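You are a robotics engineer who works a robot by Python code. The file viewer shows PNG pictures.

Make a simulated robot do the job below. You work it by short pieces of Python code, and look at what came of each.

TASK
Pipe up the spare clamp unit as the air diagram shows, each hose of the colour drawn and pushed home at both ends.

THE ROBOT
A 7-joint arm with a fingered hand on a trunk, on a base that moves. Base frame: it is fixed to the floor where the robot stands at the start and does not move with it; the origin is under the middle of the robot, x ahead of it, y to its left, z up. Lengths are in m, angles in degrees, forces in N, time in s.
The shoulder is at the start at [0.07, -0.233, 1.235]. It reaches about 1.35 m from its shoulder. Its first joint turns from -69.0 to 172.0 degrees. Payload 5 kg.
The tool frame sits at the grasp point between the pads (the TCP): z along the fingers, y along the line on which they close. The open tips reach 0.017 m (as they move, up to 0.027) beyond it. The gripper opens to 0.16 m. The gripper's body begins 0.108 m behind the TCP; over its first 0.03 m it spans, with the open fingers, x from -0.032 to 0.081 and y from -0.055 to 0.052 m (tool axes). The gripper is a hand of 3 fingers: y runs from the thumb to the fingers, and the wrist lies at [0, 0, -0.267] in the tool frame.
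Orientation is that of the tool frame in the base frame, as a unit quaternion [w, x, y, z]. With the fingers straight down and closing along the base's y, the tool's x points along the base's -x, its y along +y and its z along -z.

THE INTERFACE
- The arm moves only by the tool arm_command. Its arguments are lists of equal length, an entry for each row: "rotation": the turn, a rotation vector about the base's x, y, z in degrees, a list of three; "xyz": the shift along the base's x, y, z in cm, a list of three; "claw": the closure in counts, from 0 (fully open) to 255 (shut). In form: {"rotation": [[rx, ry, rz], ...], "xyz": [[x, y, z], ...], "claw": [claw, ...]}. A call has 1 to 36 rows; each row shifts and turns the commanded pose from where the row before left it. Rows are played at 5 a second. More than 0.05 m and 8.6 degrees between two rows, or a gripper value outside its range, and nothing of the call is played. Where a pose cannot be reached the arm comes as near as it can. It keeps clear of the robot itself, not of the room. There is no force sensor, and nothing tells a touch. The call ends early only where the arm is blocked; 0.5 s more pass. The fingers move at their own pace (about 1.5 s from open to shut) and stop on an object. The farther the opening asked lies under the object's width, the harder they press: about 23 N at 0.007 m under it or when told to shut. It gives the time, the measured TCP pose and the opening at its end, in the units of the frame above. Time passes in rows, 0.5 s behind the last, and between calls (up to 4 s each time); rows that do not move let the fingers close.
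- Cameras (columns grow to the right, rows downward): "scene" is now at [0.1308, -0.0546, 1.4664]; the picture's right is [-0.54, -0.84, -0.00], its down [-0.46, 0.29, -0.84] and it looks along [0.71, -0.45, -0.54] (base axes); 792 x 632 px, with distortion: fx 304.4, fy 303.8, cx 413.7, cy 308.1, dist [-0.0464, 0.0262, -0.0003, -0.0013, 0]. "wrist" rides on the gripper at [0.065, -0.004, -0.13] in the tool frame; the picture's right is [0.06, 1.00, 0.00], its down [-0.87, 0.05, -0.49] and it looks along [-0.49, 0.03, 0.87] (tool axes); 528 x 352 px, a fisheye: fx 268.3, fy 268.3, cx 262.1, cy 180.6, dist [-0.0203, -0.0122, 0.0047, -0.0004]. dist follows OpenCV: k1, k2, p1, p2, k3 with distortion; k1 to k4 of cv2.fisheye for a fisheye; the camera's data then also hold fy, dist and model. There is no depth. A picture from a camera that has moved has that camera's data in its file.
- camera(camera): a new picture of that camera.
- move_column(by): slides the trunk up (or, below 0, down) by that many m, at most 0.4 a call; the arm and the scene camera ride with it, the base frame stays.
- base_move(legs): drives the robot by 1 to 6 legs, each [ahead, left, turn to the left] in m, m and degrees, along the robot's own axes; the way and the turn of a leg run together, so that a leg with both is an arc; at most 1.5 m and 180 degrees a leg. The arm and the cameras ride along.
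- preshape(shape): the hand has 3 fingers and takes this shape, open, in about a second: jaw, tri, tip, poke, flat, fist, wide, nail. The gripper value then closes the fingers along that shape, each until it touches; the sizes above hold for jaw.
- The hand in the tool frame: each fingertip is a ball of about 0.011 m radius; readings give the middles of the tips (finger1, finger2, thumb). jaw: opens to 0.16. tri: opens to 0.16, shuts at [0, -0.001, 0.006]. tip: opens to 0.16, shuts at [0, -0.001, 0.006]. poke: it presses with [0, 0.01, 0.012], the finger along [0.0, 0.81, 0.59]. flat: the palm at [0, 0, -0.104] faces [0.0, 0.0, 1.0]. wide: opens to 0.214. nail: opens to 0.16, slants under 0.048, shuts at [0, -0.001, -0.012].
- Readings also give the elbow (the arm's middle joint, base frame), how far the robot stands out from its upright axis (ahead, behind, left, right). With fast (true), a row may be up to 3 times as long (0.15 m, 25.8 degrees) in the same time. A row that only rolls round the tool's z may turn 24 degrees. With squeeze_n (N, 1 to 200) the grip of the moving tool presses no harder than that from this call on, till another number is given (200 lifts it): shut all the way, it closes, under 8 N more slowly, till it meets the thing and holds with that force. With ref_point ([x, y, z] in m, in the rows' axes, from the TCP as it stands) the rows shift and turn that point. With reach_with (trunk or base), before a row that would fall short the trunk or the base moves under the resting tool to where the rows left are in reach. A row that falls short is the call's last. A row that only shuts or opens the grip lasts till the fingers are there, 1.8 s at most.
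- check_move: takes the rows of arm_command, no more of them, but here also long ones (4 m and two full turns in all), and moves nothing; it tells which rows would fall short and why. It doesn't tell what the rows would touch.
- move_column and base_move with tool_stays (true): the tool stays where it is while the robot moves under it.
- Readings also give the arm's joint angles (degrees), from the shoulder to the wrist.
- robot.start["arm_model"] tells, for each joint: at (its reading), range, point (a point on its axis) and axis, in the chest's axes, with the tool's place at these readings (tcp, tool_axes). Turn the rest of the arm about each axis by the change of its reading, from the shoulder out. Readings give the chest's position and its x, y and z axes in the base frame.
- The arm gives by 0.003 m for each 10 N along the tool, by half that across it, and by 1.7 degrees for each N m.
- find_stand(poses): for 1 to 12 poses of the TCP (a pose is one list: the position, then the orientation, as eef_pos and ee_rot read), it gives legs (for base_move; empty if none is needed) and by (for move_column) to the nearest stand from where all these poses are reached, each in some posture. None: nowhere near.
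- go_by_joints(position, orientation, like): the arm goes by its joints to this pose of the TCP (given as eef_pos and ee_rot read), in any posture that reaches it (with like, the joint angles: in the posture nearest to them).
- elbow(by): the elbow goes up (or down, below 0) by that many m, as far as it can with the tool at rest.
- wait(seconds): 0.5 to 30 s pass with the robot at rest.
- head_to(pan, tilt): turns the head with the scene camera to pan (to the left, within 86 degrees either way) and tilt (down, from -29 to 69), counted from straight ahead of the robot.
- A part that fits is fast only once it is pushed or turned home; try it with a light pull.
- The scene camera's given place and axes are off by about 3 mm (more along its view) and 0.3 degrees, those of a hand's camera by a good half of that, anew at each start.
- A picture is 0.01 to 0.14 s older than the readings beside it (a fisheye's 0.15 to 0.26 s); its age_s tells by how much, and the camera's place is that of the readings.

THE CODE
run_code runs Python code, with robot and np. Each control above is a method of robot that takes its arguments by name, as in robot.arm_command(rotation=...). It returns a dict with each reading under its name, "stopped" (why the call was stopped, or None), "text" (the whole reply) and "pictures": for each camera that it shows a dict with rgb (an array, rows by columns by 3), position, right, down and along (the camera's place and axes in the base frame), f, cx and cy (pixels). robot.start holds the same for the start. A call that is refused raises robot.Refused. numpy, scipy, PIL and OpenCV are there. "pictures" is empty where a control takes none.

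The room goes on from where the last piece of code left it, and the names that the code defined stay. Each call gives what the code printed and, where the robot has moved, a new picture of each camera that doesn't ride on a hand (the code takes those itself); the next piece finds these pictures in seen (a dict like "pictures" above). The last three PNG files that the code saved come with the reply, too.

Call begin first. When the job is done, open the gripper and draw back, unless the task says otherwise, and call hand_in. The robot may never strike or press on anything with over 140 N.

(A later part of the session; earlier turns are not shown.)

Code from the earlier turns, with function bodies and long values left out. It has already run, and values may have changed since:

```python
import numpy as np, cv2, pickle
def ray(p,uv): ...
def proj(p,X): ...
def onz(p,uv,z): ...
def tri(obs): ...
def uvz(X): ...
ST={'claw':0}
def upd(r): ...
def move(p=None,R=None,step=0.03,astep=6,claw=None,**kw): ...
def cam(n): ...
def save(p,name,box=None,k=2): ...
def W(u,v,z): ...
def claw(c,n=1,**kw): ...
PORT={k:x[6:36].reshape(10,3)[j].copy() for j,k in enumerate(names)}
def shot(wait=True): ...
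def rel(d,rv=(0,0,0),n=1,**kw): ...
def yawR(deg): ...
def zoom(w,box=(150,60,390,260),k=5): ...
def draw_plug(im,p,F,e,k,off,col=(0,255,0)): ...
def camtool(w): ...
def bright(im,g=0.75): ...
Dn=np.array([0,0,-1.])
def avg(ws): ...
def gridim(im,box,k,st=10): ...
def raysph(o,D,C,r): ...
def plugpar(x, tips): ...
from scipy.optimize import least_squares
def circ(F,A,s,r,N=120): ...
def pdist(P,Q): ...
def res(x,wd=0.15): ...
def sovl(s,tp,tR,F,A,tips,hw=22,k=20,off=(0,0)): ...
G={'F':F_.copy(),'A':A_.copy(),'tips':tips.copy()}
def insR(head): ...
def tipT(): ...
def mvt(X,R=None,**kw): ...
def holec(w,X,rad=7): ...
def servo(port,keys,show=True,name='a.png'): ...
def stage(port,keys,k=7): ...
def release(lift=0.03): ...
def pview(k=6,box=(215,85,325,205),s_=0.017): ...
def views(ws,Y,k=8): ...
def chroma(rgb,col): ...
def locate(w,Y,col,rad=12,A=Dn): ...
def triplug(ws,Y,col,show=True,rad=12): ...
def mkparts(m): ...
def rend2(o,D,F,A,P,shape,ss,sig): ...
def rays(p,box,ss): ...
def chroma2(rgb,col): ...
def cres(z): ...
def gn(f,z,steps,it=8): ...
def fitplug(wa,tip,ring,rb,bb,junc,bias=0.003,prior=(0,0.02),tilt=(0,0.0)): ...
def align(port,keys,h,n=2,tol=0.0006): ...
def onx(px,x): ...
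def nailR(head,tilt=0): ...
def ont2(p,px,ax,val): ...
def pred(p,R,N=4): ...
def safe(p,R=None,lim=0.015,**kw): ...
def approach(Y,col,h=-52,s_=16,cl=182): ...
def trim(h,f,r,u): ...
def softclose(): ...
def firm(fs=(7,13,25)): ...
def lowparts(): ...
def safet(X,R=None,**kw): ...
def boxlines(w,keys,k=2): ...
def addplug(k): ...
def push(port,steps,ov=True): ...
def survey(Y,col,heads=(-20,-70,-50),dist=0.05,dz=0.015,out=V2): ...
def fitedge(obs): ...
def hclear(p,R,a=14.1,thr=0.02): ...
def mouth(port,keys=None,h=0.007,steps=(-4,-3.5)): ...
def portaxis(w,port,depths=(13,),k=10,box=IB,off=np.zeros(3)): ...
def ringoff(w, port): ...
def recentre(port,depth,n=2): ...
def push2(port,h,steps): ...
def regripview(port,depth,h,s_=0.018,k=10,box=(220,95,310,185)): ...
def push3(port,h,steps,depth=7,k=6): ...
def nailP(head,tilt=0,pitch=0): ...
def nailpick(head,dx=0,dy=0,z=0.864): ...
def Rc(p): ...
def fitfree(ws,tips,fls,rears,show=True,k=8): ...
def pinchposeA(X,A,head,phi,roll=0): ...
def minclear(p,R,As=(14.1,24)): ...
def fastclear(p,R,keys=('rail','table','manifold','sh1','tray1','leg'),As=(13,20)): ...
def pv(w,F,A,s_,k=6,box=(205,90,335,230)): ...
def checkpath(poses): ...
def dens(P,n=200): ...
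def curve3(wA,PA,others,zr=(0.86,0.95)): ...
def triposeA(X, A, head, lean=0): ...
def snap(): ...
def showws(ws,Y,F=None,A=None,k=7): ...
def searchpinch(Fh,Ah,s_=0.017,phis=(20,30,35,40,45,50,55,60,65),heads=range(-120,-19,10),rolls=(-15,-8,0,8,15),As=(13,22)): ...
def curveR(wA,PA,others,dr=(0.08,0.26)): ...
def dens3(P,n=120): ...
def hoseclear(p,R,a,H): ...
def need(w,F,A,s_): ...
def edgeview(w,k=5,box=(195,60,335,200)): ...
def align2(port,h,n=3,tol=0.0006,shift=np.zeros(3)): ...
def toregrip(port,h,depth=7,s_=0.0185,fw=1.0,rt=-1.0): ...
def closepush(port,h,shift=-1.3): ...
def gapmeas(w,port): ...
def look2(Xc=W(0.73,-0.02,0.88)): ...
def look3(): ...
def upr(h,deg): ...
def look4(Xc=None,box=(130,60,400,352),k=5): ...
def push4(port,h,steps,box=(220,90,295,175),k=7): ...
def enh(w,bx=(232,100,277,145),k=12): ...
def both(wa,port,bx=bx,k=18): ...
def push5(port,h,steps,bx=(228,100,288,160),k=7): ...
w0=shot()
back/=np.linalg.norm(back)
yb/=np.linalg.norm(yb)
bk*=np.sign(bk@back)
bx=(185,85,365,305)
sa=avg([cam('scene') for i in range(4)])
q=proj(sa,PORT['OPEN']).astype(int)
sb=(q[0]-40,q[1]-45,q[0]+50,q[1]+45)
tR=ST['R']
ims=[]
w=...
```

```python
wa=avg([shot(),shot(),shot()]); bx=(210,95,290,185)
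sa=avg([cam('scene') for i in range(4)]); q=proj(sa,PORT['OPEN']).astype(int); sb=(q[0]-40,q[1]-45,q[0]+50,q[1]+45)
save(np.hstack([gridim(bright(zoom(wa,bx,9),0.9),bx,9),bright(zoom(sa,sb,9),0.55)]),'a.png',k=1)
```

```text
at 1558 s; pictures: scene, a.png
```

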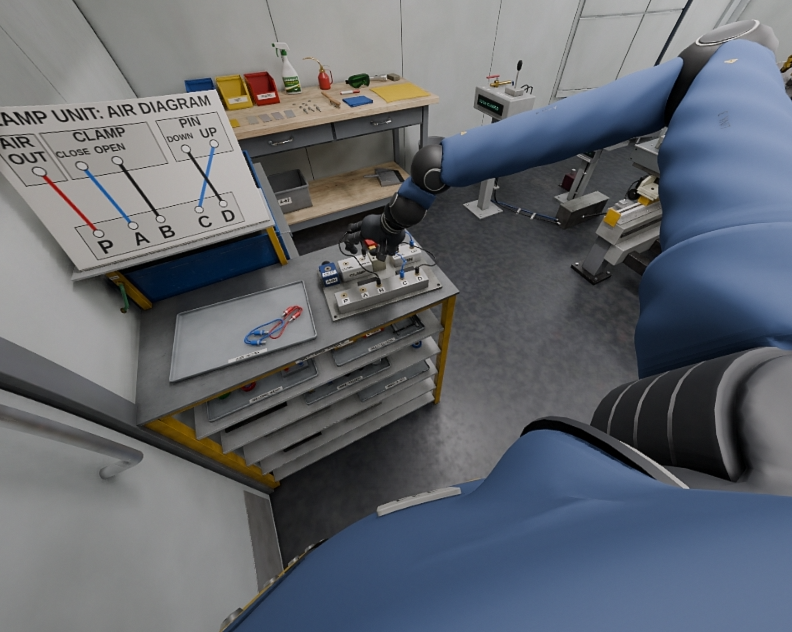

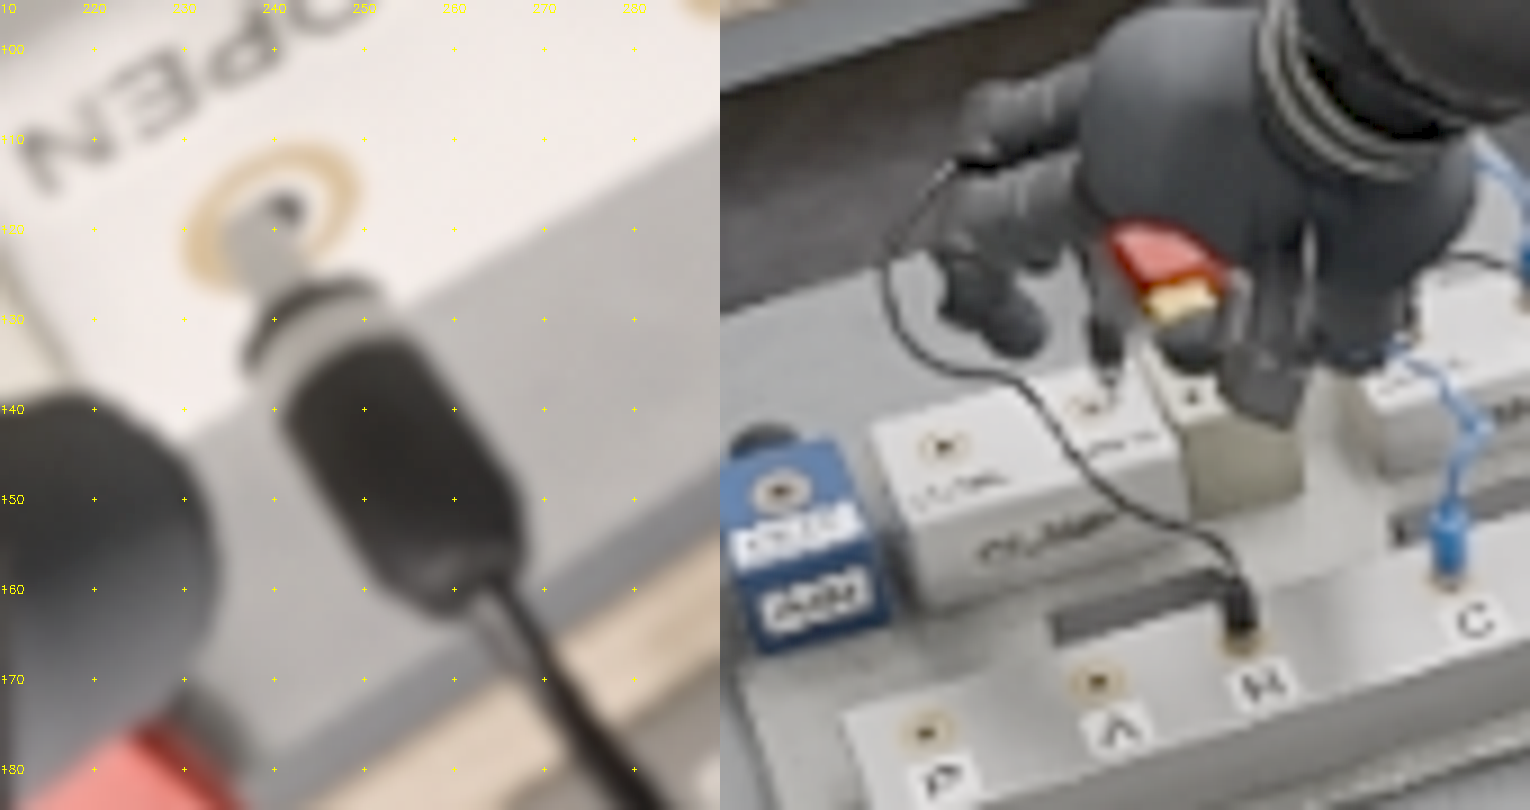

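```python
tp,tR=camtool(wa)
dlast=-tR[:,2]*0.03+tR[:,0]*0.008+[0,0,0.005]
dist=np.linalg.norm(PORT['OPEN']+[0,0,0.006]-(wa['position']-dlast)); print('dist',dist)
Fw=wa['position']+ray(wa,np.array([244.7,132.2]))*dist
# scene check
print('F world',uvz(Fw),'rel port',(uvz(Fw-PORT['OPEN'])*1e3).round(1))
Aw=Dn.copy()
def resA(x):
    A=np.array([x[0],x[1],-1.]); A/=np.linalg.norm(A)
    return np.r_[proj(wa,Fw+A*0.013)-(237.3,120.3),proj(wa,Fw-A*0.026)-(261.5,158.5)]
so=least_squares(resA,[0,0]); Aw=np.array([so.x[0],so.x[1],-1.]); Aw/=np.linalg.norm(Aw); print(uvz(Aw),so.fun)
G['F']=(Fw-tp)@tR; G['A']=Aw@tR; print(G)
a=bright(zoom(wa,bx,9),0.9); draw_plug(a,wa,Fw,Aw,9,bx[:2])
sb=(q[0]-20,q[1]-28,q[0]+25,q[1]+17); b=bright(zoom(sa,sb,18),0.6); draw_plug(b,sa,Fw,Aw,18,sb[:2])
for k_ in ('OPEN','CLOSE'):
    qq=(proj(sa,circ(PORT[k_],Dn,0,8.3))-sb[:2]+.5)*18-.5; cv2.polylines(b,[np.round(qq).astype(np.int32)],True,(255,0,0),1)
save(np.hstack([a,b]),'a.png',k=1)
```

```text
dist 0.1811297176788206
F world [ 0.7424 -0.1927  0.9478] rel port [-4.  22.8 31.7]
[ 0.023  -0.0832 -0.9963] [0.0818 0.4528 0.0558 0.2304]
{'F': array([ 0.0058, -0.013 ,  0.0348]), 'A': array([ 0.3552, -0.4587,  0.8145]), 'tips': array([[ 0.015 ,  0.0144,  0.0084],
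       [-0.0157, -0.0028,  0.0017],
       [ 0.0002, -0.0105,  0.0025]])}
at 1558 s; pictures: a.png
```

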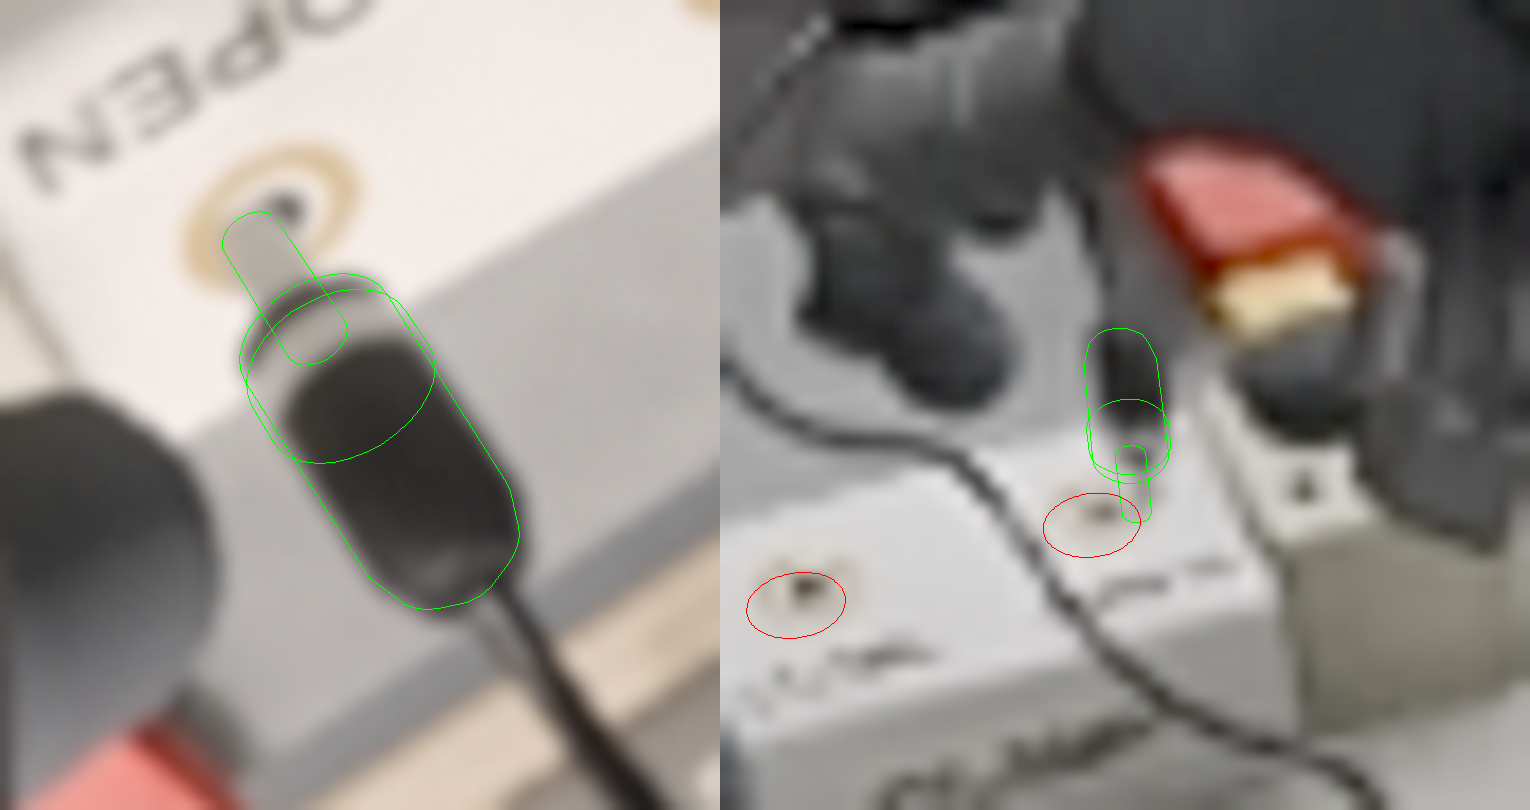

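```python
def danglev(port,bx=(210,95,290,185),k=9):
    w=avg([shot(),shot()]); tp,tR=camtool(w); o=ringoff(w,port); d=tp+tR@tipT()-PORT[port]-o
    print('model tip rel ring uvz',(uvz(d)*1e3).round(1),'ring px',proj(w,PORT[port]+o).round(1),'tip px',proj(w,tp+tR@tipT()).round(1))
    a=bright(zoom(w,bx,k),0.9); b=a.copy(); draw_plug(b,w,tp+tR@G['F'],tR@G['A'],k,bx[:2])
    for hh_ in (0,):
        q=(proj(w,circ(PORT[port]+o,Dn,0,8.3))-bx[:2]+.5)*k-.5; cv2.polylines(b,[np.round(q).astype(np.int32)],True,(255,0,0),1)
    q=(proj(w,np.array([PORT[port]+o,PORT[port]+o+[0,0,0.05]]))-bx[:2]+.5)*k-.5; cv2.polylines(b,[np.round(q).astype(np.int32)],False,(255,0,0),1)
    return w,o,gridim(a,bx,k),b
o=ringoff(wa,'OPEN'); d=PORT['OPEN']+o+[0,0,0.008]-(tp+tR@tipT())
rel([d[0],d[1],d[2]*0.3],n=5); rel([0,0,d[2]*0.7],n=3)
w,o,a,b=danglev('OPEN'); save(np.hstack([a,b]),'a.png',k=1)
```

```text
model tip rel ring uvz [0.2 0.  8.7] ring px [232.1 113.4] tip px [237.4 120.8]
at 1563 s; pictures: scene, a.png
```

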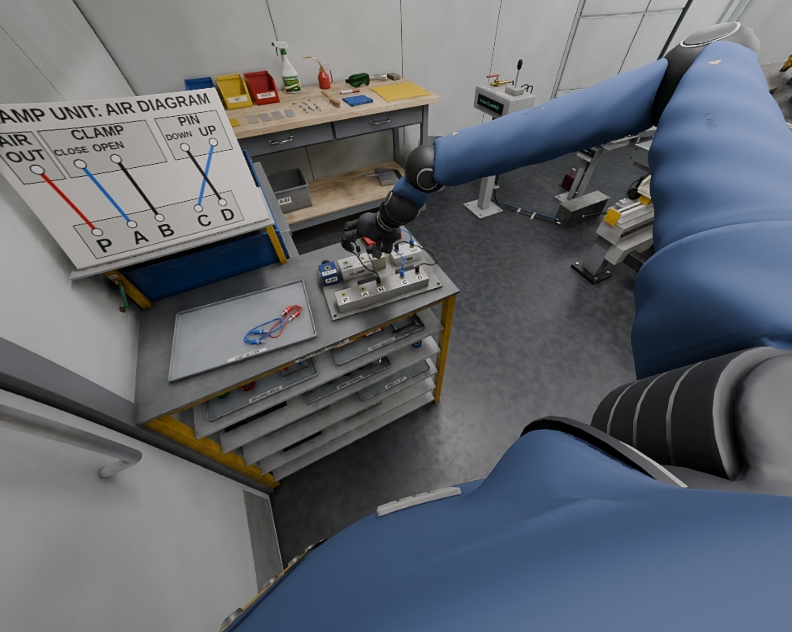

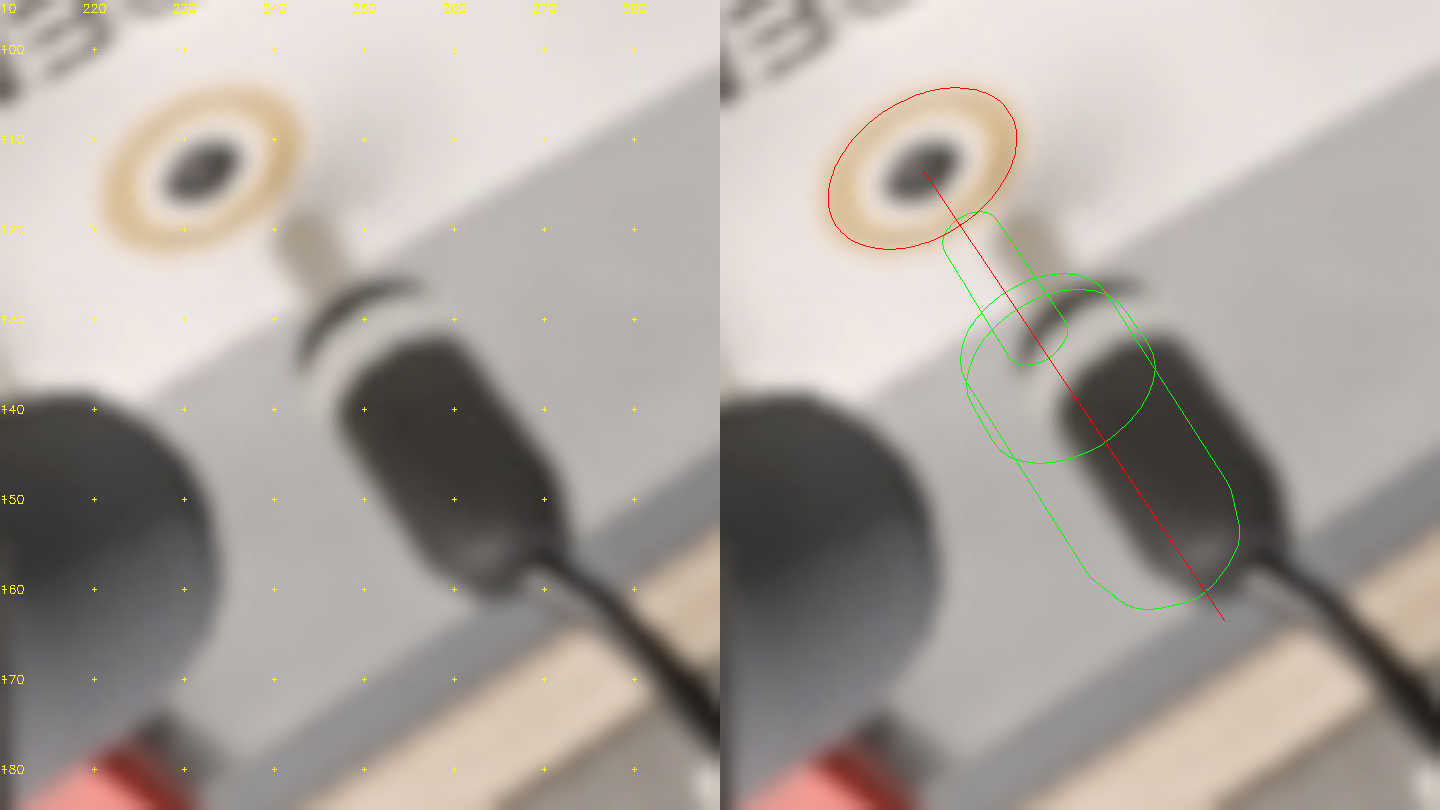

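```python
wa=w; sa=avg([cam('scene') for i in range(4)]); q=proj(sa,PORT['OPEN']).astype(int); sb=(q[0]-40,q[1]-45,q[0]+50,q[1]+45)
save(np.hstack([bright(zoom(sa,sb,9),0.55),bright(zoom(wa,(160,0,430,270),3),0.6)]),'a.png',k=1)
T=onz(wa,np.array([243.5,121.]),0.9158); print(uvz(T-PORT['OPEN']-o)*1e3, np.linalg.norm(T-wa['position']))
```

```text
[  5.0518 -14.5261  -0.2512] 0.20724195715460514
at 1563 s; pictures: a.png
```

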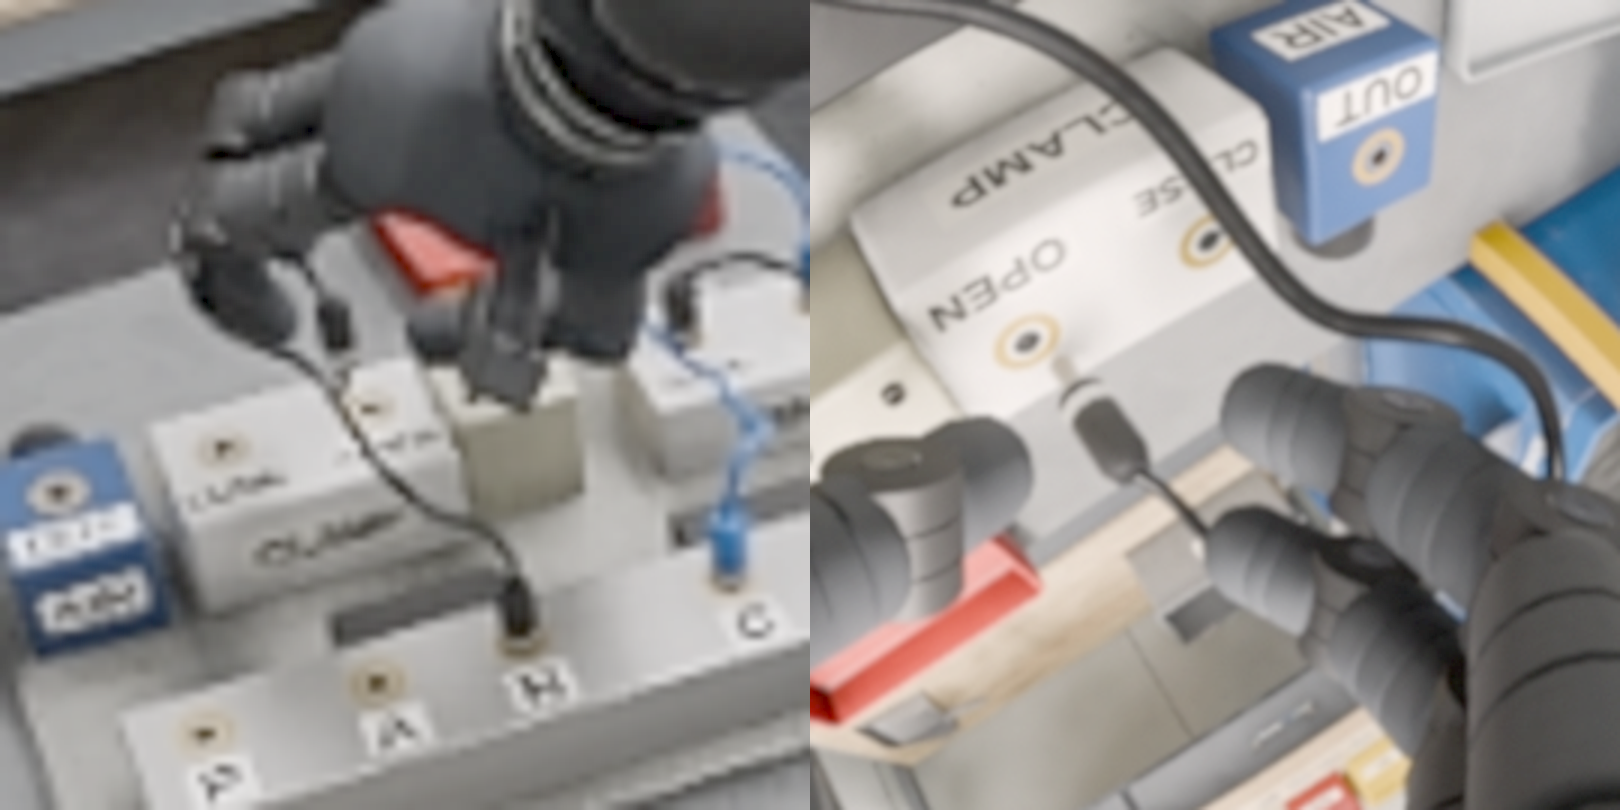

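```python
rb=-ray(wa,np.array([320.,185.])); print(uvz(rb)); ims=[]; wsx=[]
for s1 in (0.008,0.012,0.025):
    rel(rb*s1,n=4); w=shot(); wsx.append(w); ims.append(bright(zoom(w,(170,10,440,310),2),0.65))
save(np.hstack(ims),'a.png',k=1)
```

```text
[-0.1911  0.9268  0.3233]
at 1569 s; pictures: scene, a.png
```

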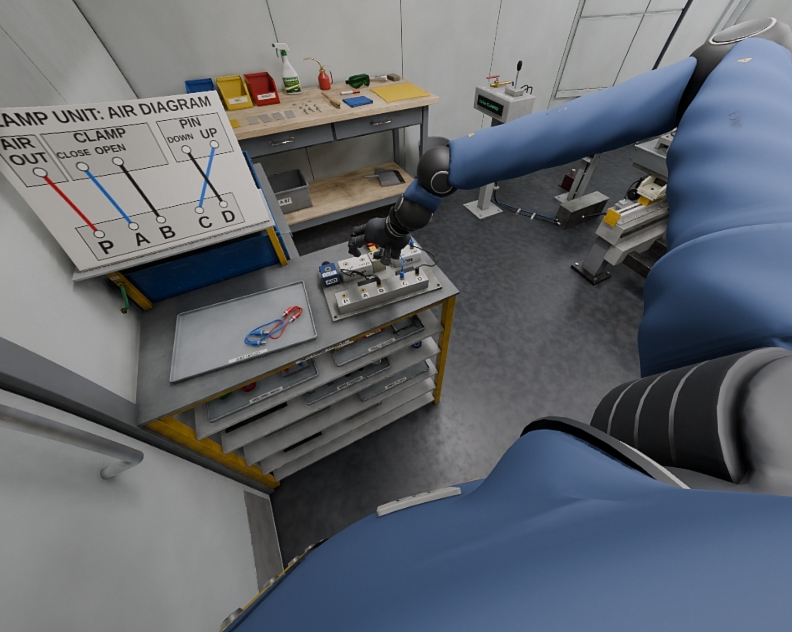

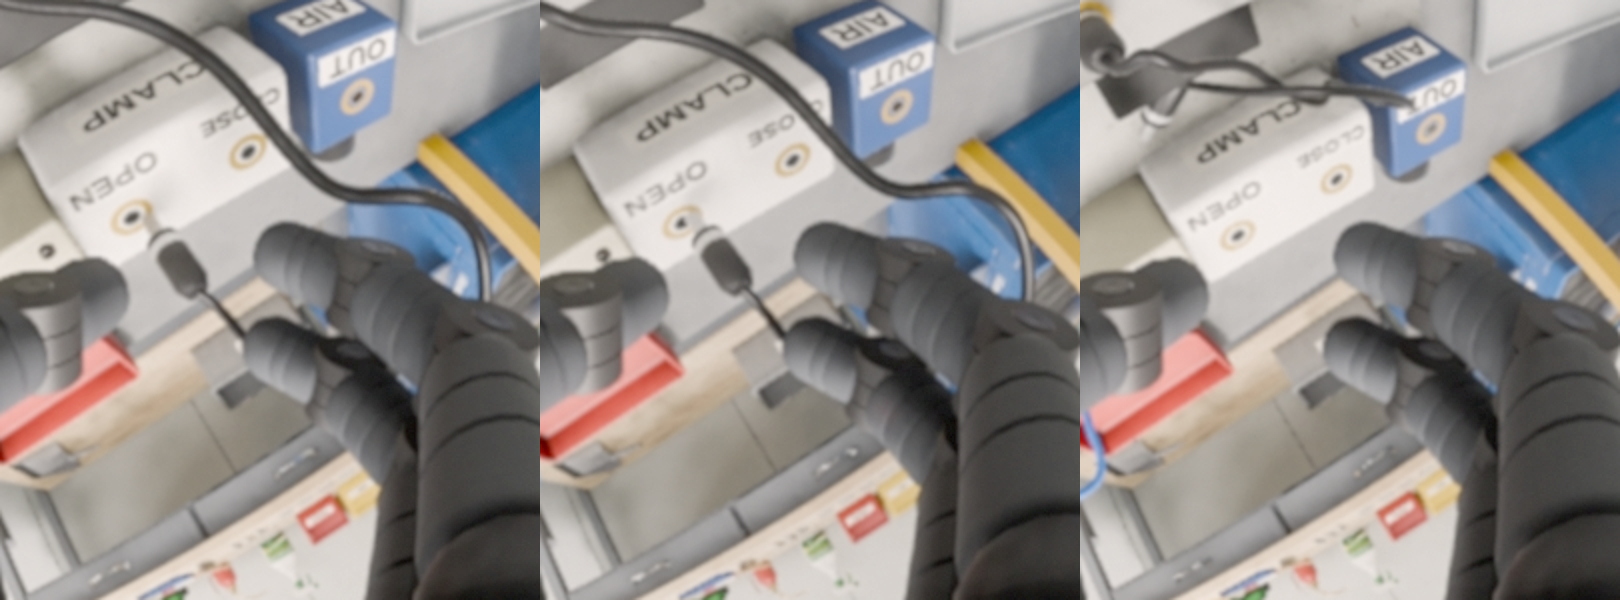

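```python
rel([0,0,0.05],n=3); claw(170)
def vview(u,v,z=1.04,yaw=0):
    safe(W(u,v,z),yawR(yaw)); return shot()
wv1=vview(0.77,-0.11); wv3=vview(0.77,-0.20); wv4=vview(0.84,-0.13,yaw=-20); wv2=vview(0.71,-0.12,z=1.05,yaw=35)
def crop(w,X,hw=75,hh=55,k=5,g=0.9):
    q=proj(w,X).astype(int); x0=int(np.clip(q[0]-hw,0,528-2*hw)); y0=int(np.clip(q[1]-hh,0,352-2*hh)); bx=(x0,y0,x0+2*hw,y0+2*hh); return gridim(bright(zoom(w,bx,k),g),bx,k)
Xc=W(0.78,-0.14,0.905)
save(np.vstack([np.hstack([crop(w_,Xc) for w_ in (wv1,wv3)]),np.hstack([crop(w_,Xc) for w_ in (wv4,wv2)])]),'a.png',k=1)
```

```text
claw 170 w 0.0522 [[0.0151, 0.0368, 0.0072], [-0.0151, 0.0368, 0.007], [-0.0002, -0.0384, 0.0051]]
at [ 0.6747 -0.3851  1.0387] err mm [-1.4 -0.5 -1.3] deg 0.2 w 0.0524 J [117.6, 32.3, -121.8, 108.5, -67.4, 16.6, 74.1]
at [ 0.6424 -0.4686  1.0398] err mm [-0.7 -0.3 -0.2] deg 0.4 w 0.0524 J [115.4, 27.6, -122.9, 94.3, -68.0, 20.8, 65.3]
at [ 0.7323 -0.4295  1.0405] err mm [-1.6 -0.7  0.5] deg 0.3 w 0.0524 J [114.2, 26.1, -117.2, 103.6, -69.5, 17.0, 97.0]
at [ 0.619  -0.3718  1.0504] err mm [2.4 0.1 0.4] deg 0.4 w 0.0524 J [121.7, 35.7, -127.0, 108.5, -65.8, 18.2, 35.0]
at 1580 s; pictures: scene, a.png
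```

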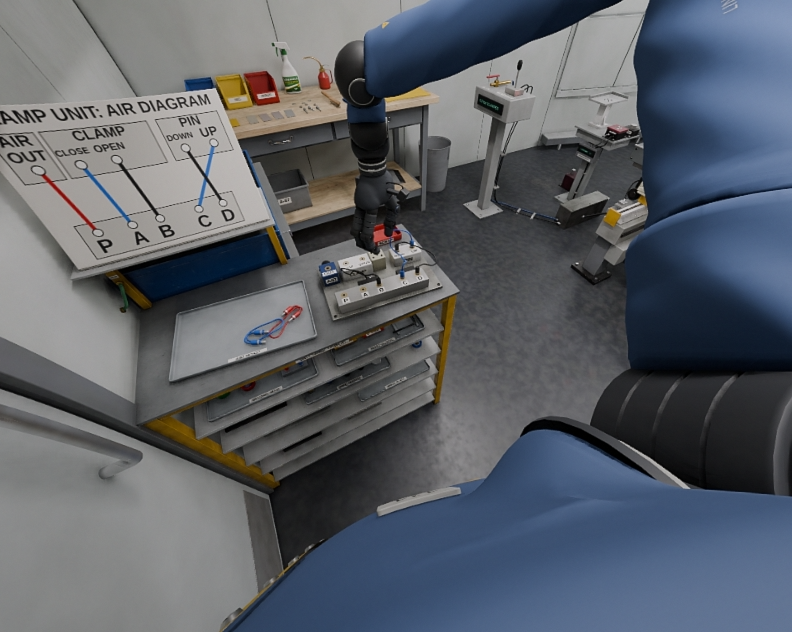

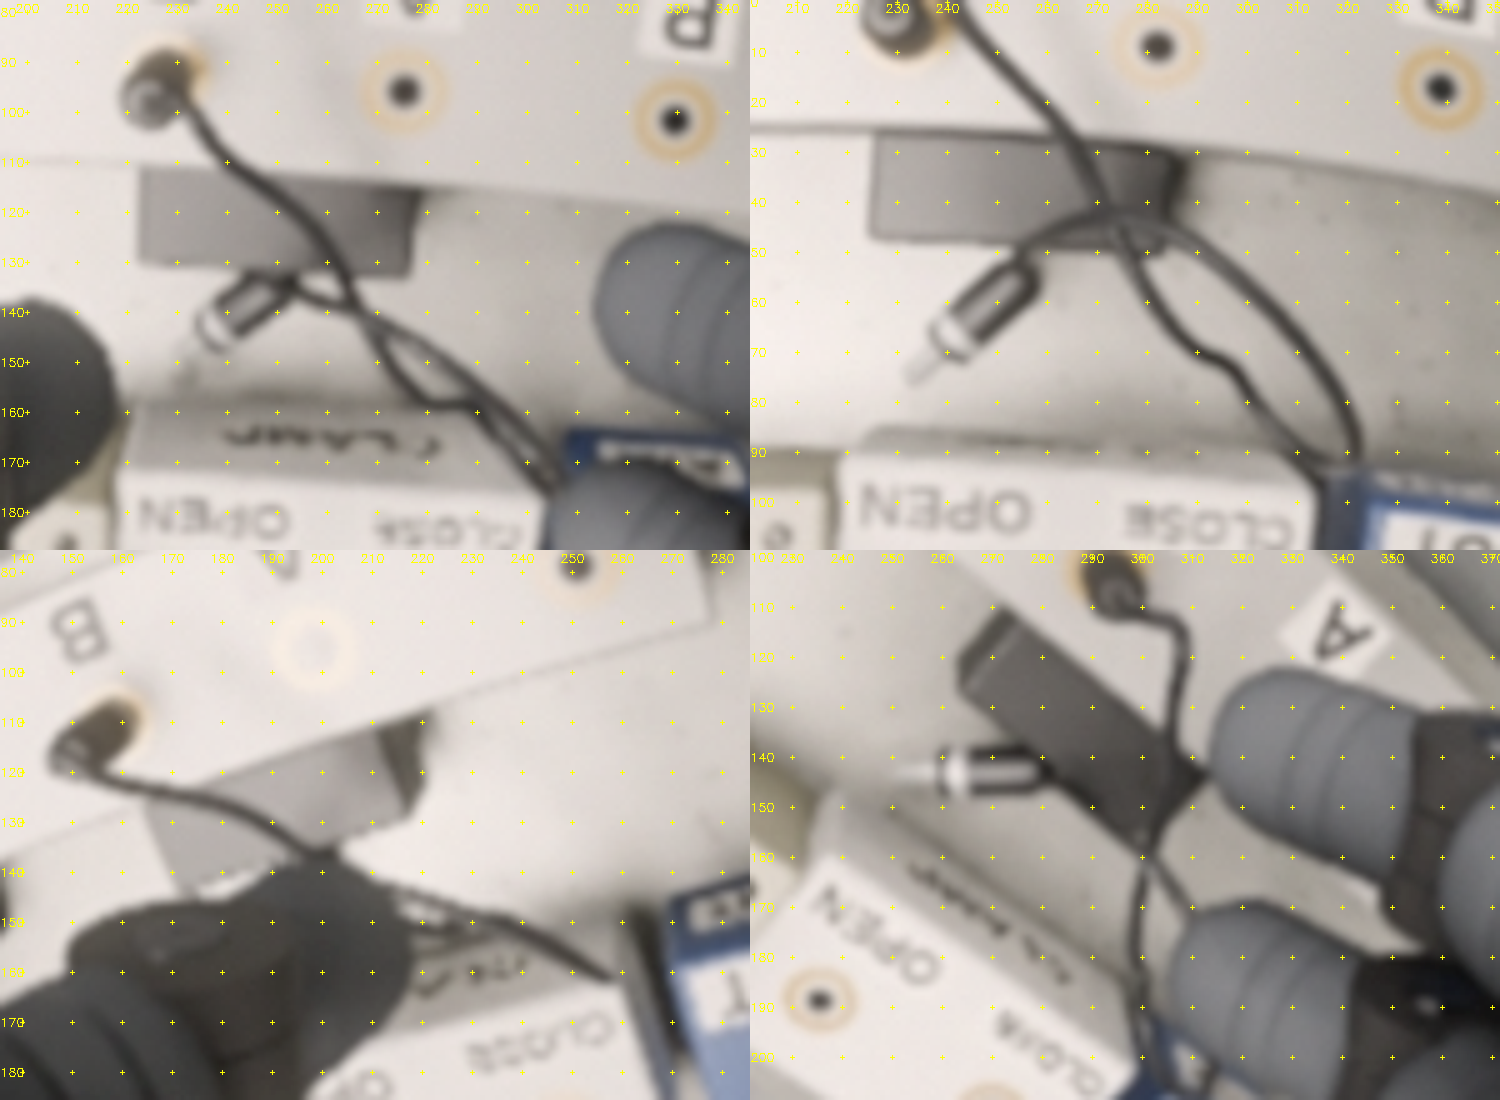

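```python
S1={1:[(231,97),(239,109),(250,118),(258,126),(264,137),(271,149),(280,158),(290,159),(297,168),(305,177)],
3:[(240,0),(243,4),(252,13),(263,25),(272,40),(279,56),(288,68),(296,73),(303,84),(314,96)],
2:[(295,110),(304,112),(308,116),(306,130),(306,145),(302,157),(299,170),(299,185),(300,197),(304,207)]}
S2={1:[(305,172),(297,163),(288,154),(277,146),(265,140),(253,135),(246,133)],
3:[(322,92),(318,76),(308,64),(296,52),(285,45),(274,42),(262,44),(254,51)],
2:[(318,190),(310,172),(301,160),(290,151),(281,143)],4:[(257,161),(245,154),(232,149),(217,144),(200,138),(170,138)]}
print('strand1'); K1=curveR(wv1,S1[1],[(wv3,S1[3]),(wv2,S1[2])],dr=(0.15,0.35))
print('strand2'); K2=curveR(wv3,S2[3],[(wv1,S2[1]),(wv2,S2[2]),(wv4,S2[4])],dr=(0.15,0.35))
print(uvz(tri([(wv1,np.array([237,144.])),(wv3,np.array([240,68.])),(wv2,np.array([261,143.]))])[0]))
```

```text
strand1
(231, 97) [ 0.7397 -0.0962  0.9373] 5.8
(239, 109) [ 0.7486 -0.1025  0.9556] 0.2
(250, 118) [ 0.7581 -0.1118  0.9493] 0.2
(258, 126) [ 0.7655 -0.1203  0.9445] 0.9
(264, 137) [ 0.7717 -0.1309  0.9435] 1.9
(271, 149) [ 0.7792 -0.1433  0.9412] 0.8
(280, 158) [ 0.7891 -0.1543  0.9364] 0.4
(290, 159) [ 0.8023 -0.1645  0.9145] 0.1
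(297, 168) [ 0.8108 -0.1738  0.9164] 0.7
(305, 177) [ 0.8197 -0.1806  0.9234] 1.9
strand2
(322, 92) [ 0.8267 -0.1771  0.9205] 20.6
(318, 76) [ 0.8164 -0.1596  0.9412] 12.4
(308, 64) [ 0.8047 -0.1493  0.9508] 5.1
(296, 52) [ 0.7935 -0.1401  0.9533] 2.0
(285, 45) [ 0.7844 -0.1351  0.9497] 1.9
(274, 42) [ 0.7756 -0.1333  0.9436] 2.3
(262, 44) [ 0.7658 -0.1358  0.9274] 1.5
(254, 51) [ 0.7585 -0.1436  0.8991] 1.4
[ 0.7435 -0.1634  0.8812]
at 1580 s; pictures: none, as the robot has not moved
```

```python
Xg=W(0.798,-0.1435,0.9525); Rg=yawR(52)
pg=Xg-Rg@np.array([0,-0.001,0.0045])
print(hclear(pg,Rg,25,0.04))
claw(208)
safe(pg+[0,0,0.035],Rg); wv5=shot()
bx=(190,60,350,230); k=6
im=gridim(bright(zoom(wv5,bx,k),0.9),bx,k)
for K_,col in ((K1,(255,0,0)),(K2,(0,255,0))):
    for x in (proj(wv5,K_)-bx[:2]+.5)*k-.5: cv2.circle(im,tuple(np.round(x).astype(int)),2,col,-1)
save(im,'a.png',k=1)
```

```text
{'manifold': (30.7, 'f1nail'), 'clamp': (25.1, 'tnail')}
claw 208 w 0.0301 [[0.0143, 0.0257, 0.0062], [-0.0148, 0.0238, 0.0058], [0.0002, -0.0265, 0.0032]]
at [ 0.6894 -0.4253  0.9926] err mm [-1.3  0.2  0.6] deg 0.4 w 0.0307 J [115.7, 26.5, -126.5, 103.3, -61.6, 16.4, 22.5]
at 1583 s; pictures: scene, a.png
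```

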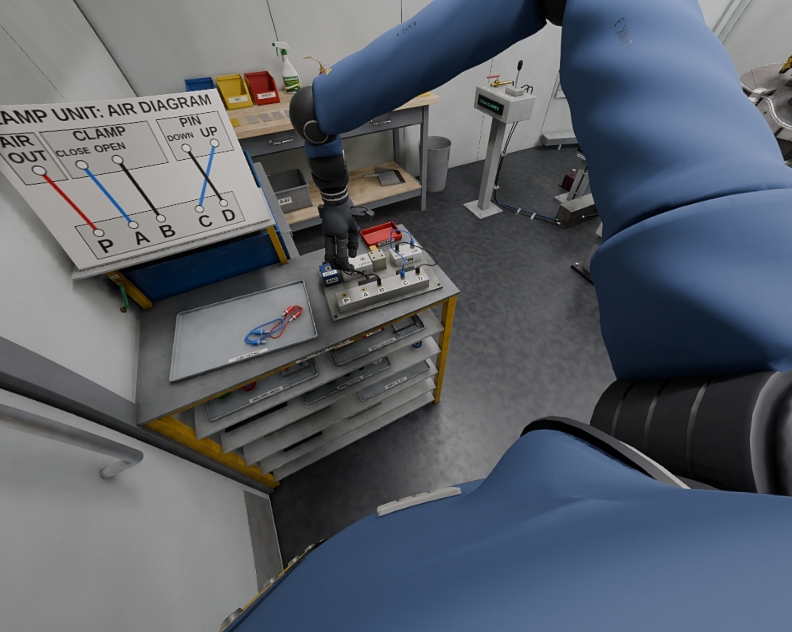

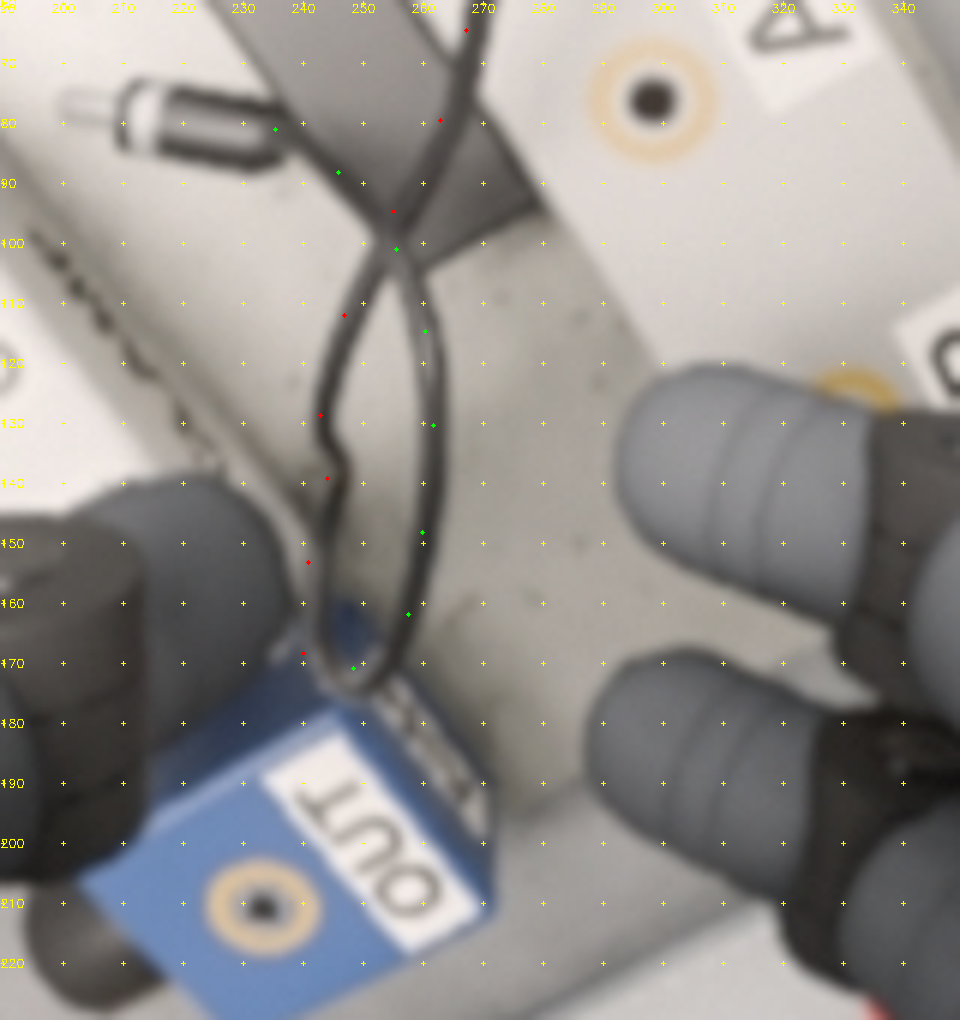

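```python
move(pg+[0,0,0.012],Rg,step=0.01)
wv6=avg([shot() for i in range(4)])
Xx=W(0.7735,-0.1325,0.943); ims=[]
for w_ in (wv6,wv5,wv3,wv1):
    q=proj(w_,Xx).astype(int); bx=(q[0]-15,q[1]-20,q[0]+15,q[1]+20); im=zoom(w_,bx,14).astype(float); ims.append(np.clip((im-30)*2.2,0,255).astype(np.uint8))
save(np.hstack(ims),'a.png',k=1)
save(gridim(bright(zoom(wv6,(190,40,350,230),5),0.9),(190,40,350,230),5),'b.png',k=1)
```

```text
at [ 0.692  -0.4277  0.9684] err mm [ 1.3 -2.2 -0.6] deg 0.4 w 0.0307 J [113.3, 26.6, -125.8, 102.8, -61.7, 14.5, 22.8]
at 1586 s; pictures: scene, a.png, b.png
```

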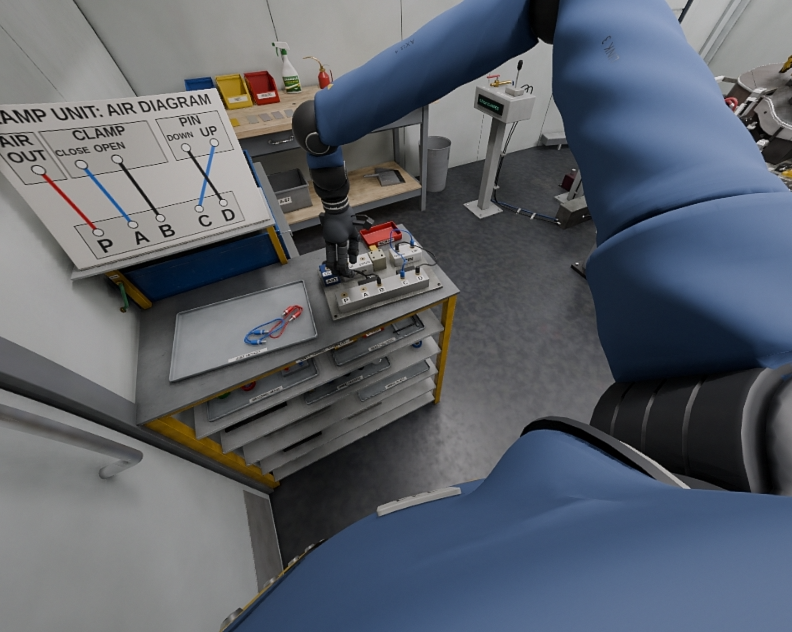

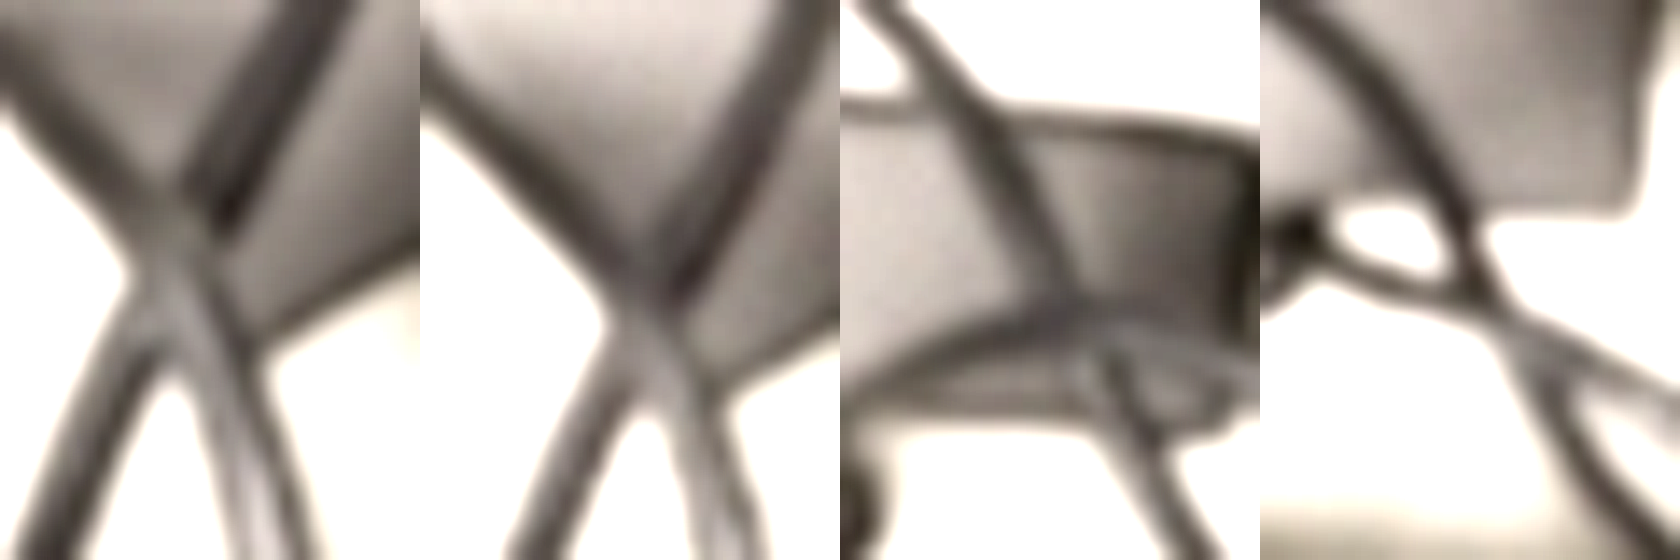

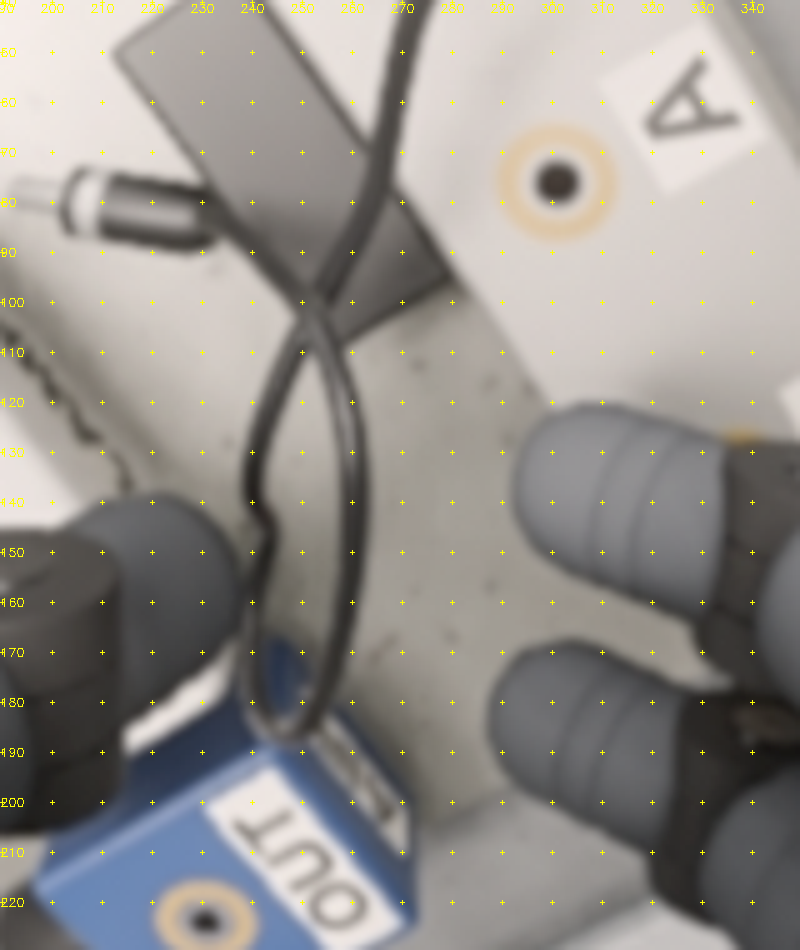

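```python
move(pg+[0,0,-0.0005]+Rg[:,1]*(-0.0005),Rg,step=0.006)
claw(236,squeeze_n=4); w1=shot()
claw(255,n=2,squeeze_n=4); w2=shot()
rel([0,0,0.03],n=4); w3=shot()
save(np.hstack([bright(zoom(w_,(180,50,330,240),4),0.8) for w_ in (w1,w2,w3)]),'a.png',k=1)
```

```text
at [ 0.6915 -0.4248  0.9566] err mm [1.2 0.9 0.1] deg 0.4 w 0.0307 J [112.3, 26.6, -126.0, 102.5, -61.3, 13.7, 22.6]
claw 236 w 0.0129 [[0.0148, 0.0163, 0.0063], [-0.0149, 0.0152, 0.0058], [0.0009, -0.0173, 0.0039]]
claw 255 w 0.0 [[0.014, 0.0073, 0.0074], [-0.0144, 0.0085, 0.0069], [-0.0009, -0.0121, 0.0056]]
at 1593 s; pictures: scene, a.png
```

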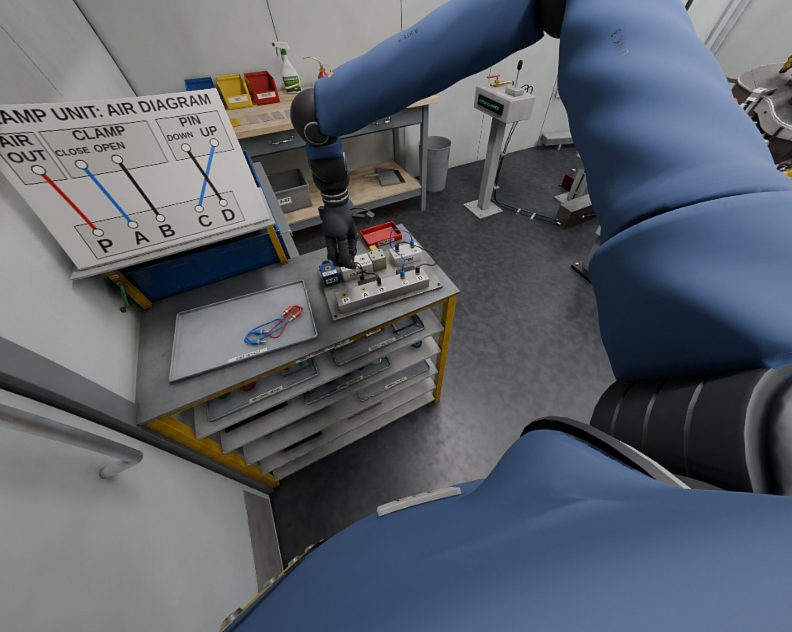

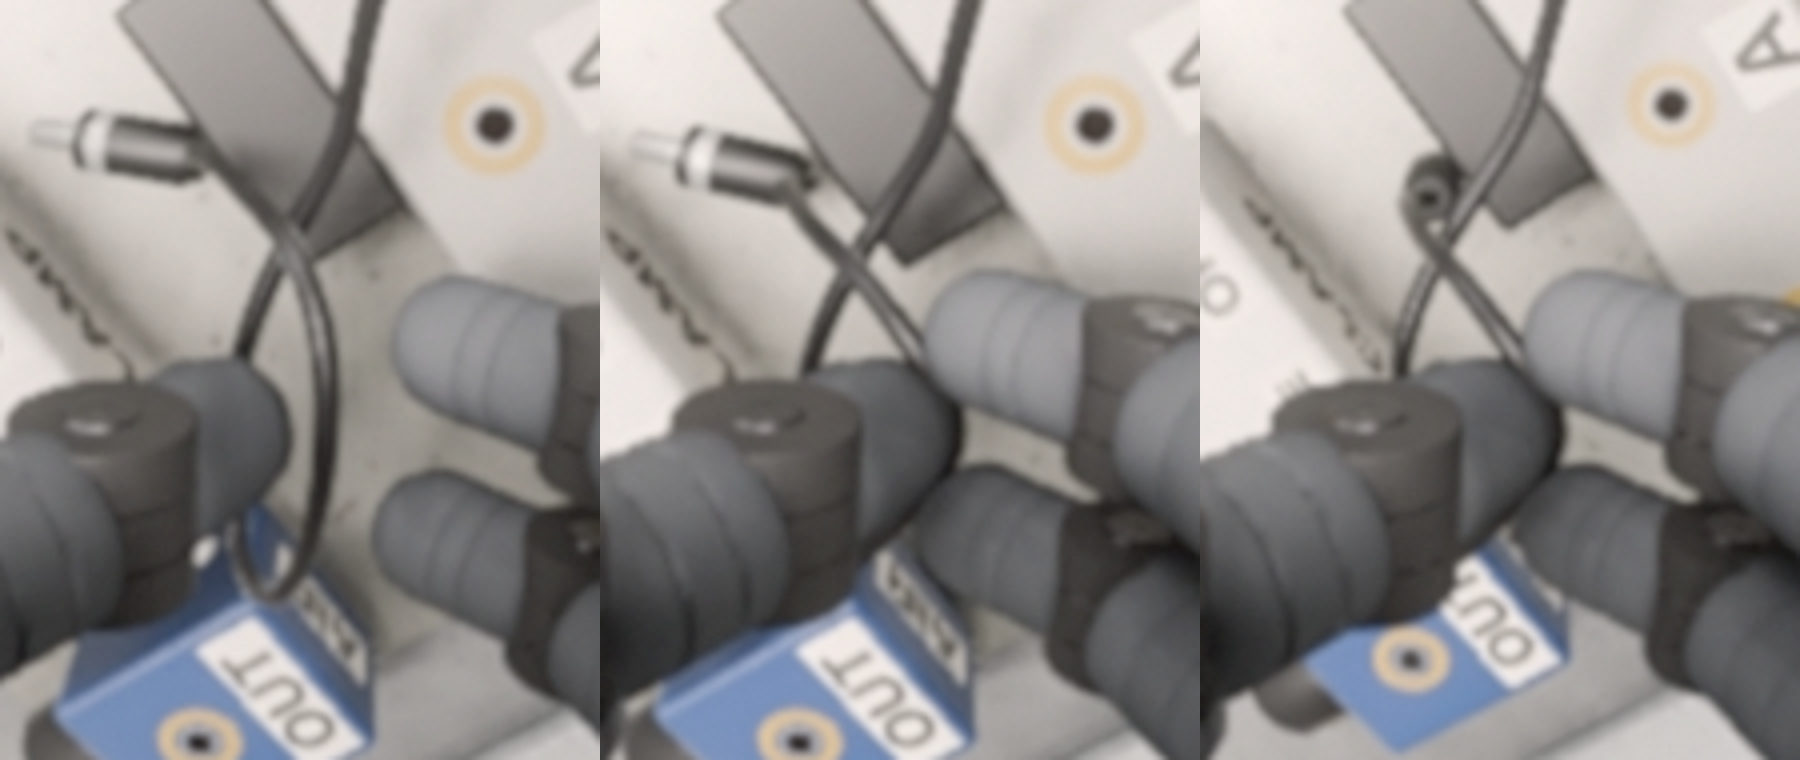

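```python
ims=[]
for X,y in [(W(0.80,-0.135,1.075),52),(W(0.805,-0.07,1.085),30),(W(0.79,0.0,1.06),10)]:
    safe(X,yawR(y),step=0.012,astep=5); w=shot(); s=cam('scene'); q=proj(s,W(0.78,-0.08,0.97)).astype(int)
    ims.append(np.vstack([bright(zoom(w,(150,20,420,310),2),0.8),bright(zoom(s,(q[0]-54,q[1]-50,q[0]+54,q[1]+55),5),0.7)]))
save(np.hstack(ims),'a.png',k=1)
```

```text
at [ 0.6938 -0.418   1.0735] err mm [-1.1  0.8 -1.5] deg 0.3 w 0.0 J [120.4, 27.9, -122.8, 104.2, -66.5, 21.4, 22.2]
at [ 0.7229 -0.3595  1.0837] err mm [-0.4  0.7 -1.3] deg 0.6 w 0.0 J [121.0, 31.2, -118.6, 113.5, -68.9, 19.4, 50.3]
at [ 0.7361 -0.2895  1.0624] err mm [1.1 0.  2.4] deg 0.4 w 0.0 J [119.9, 34.8, -117.2, 123.4, -69.1, 15.2, 76.6]
at 1600 s; pictures: scene, a.png
```

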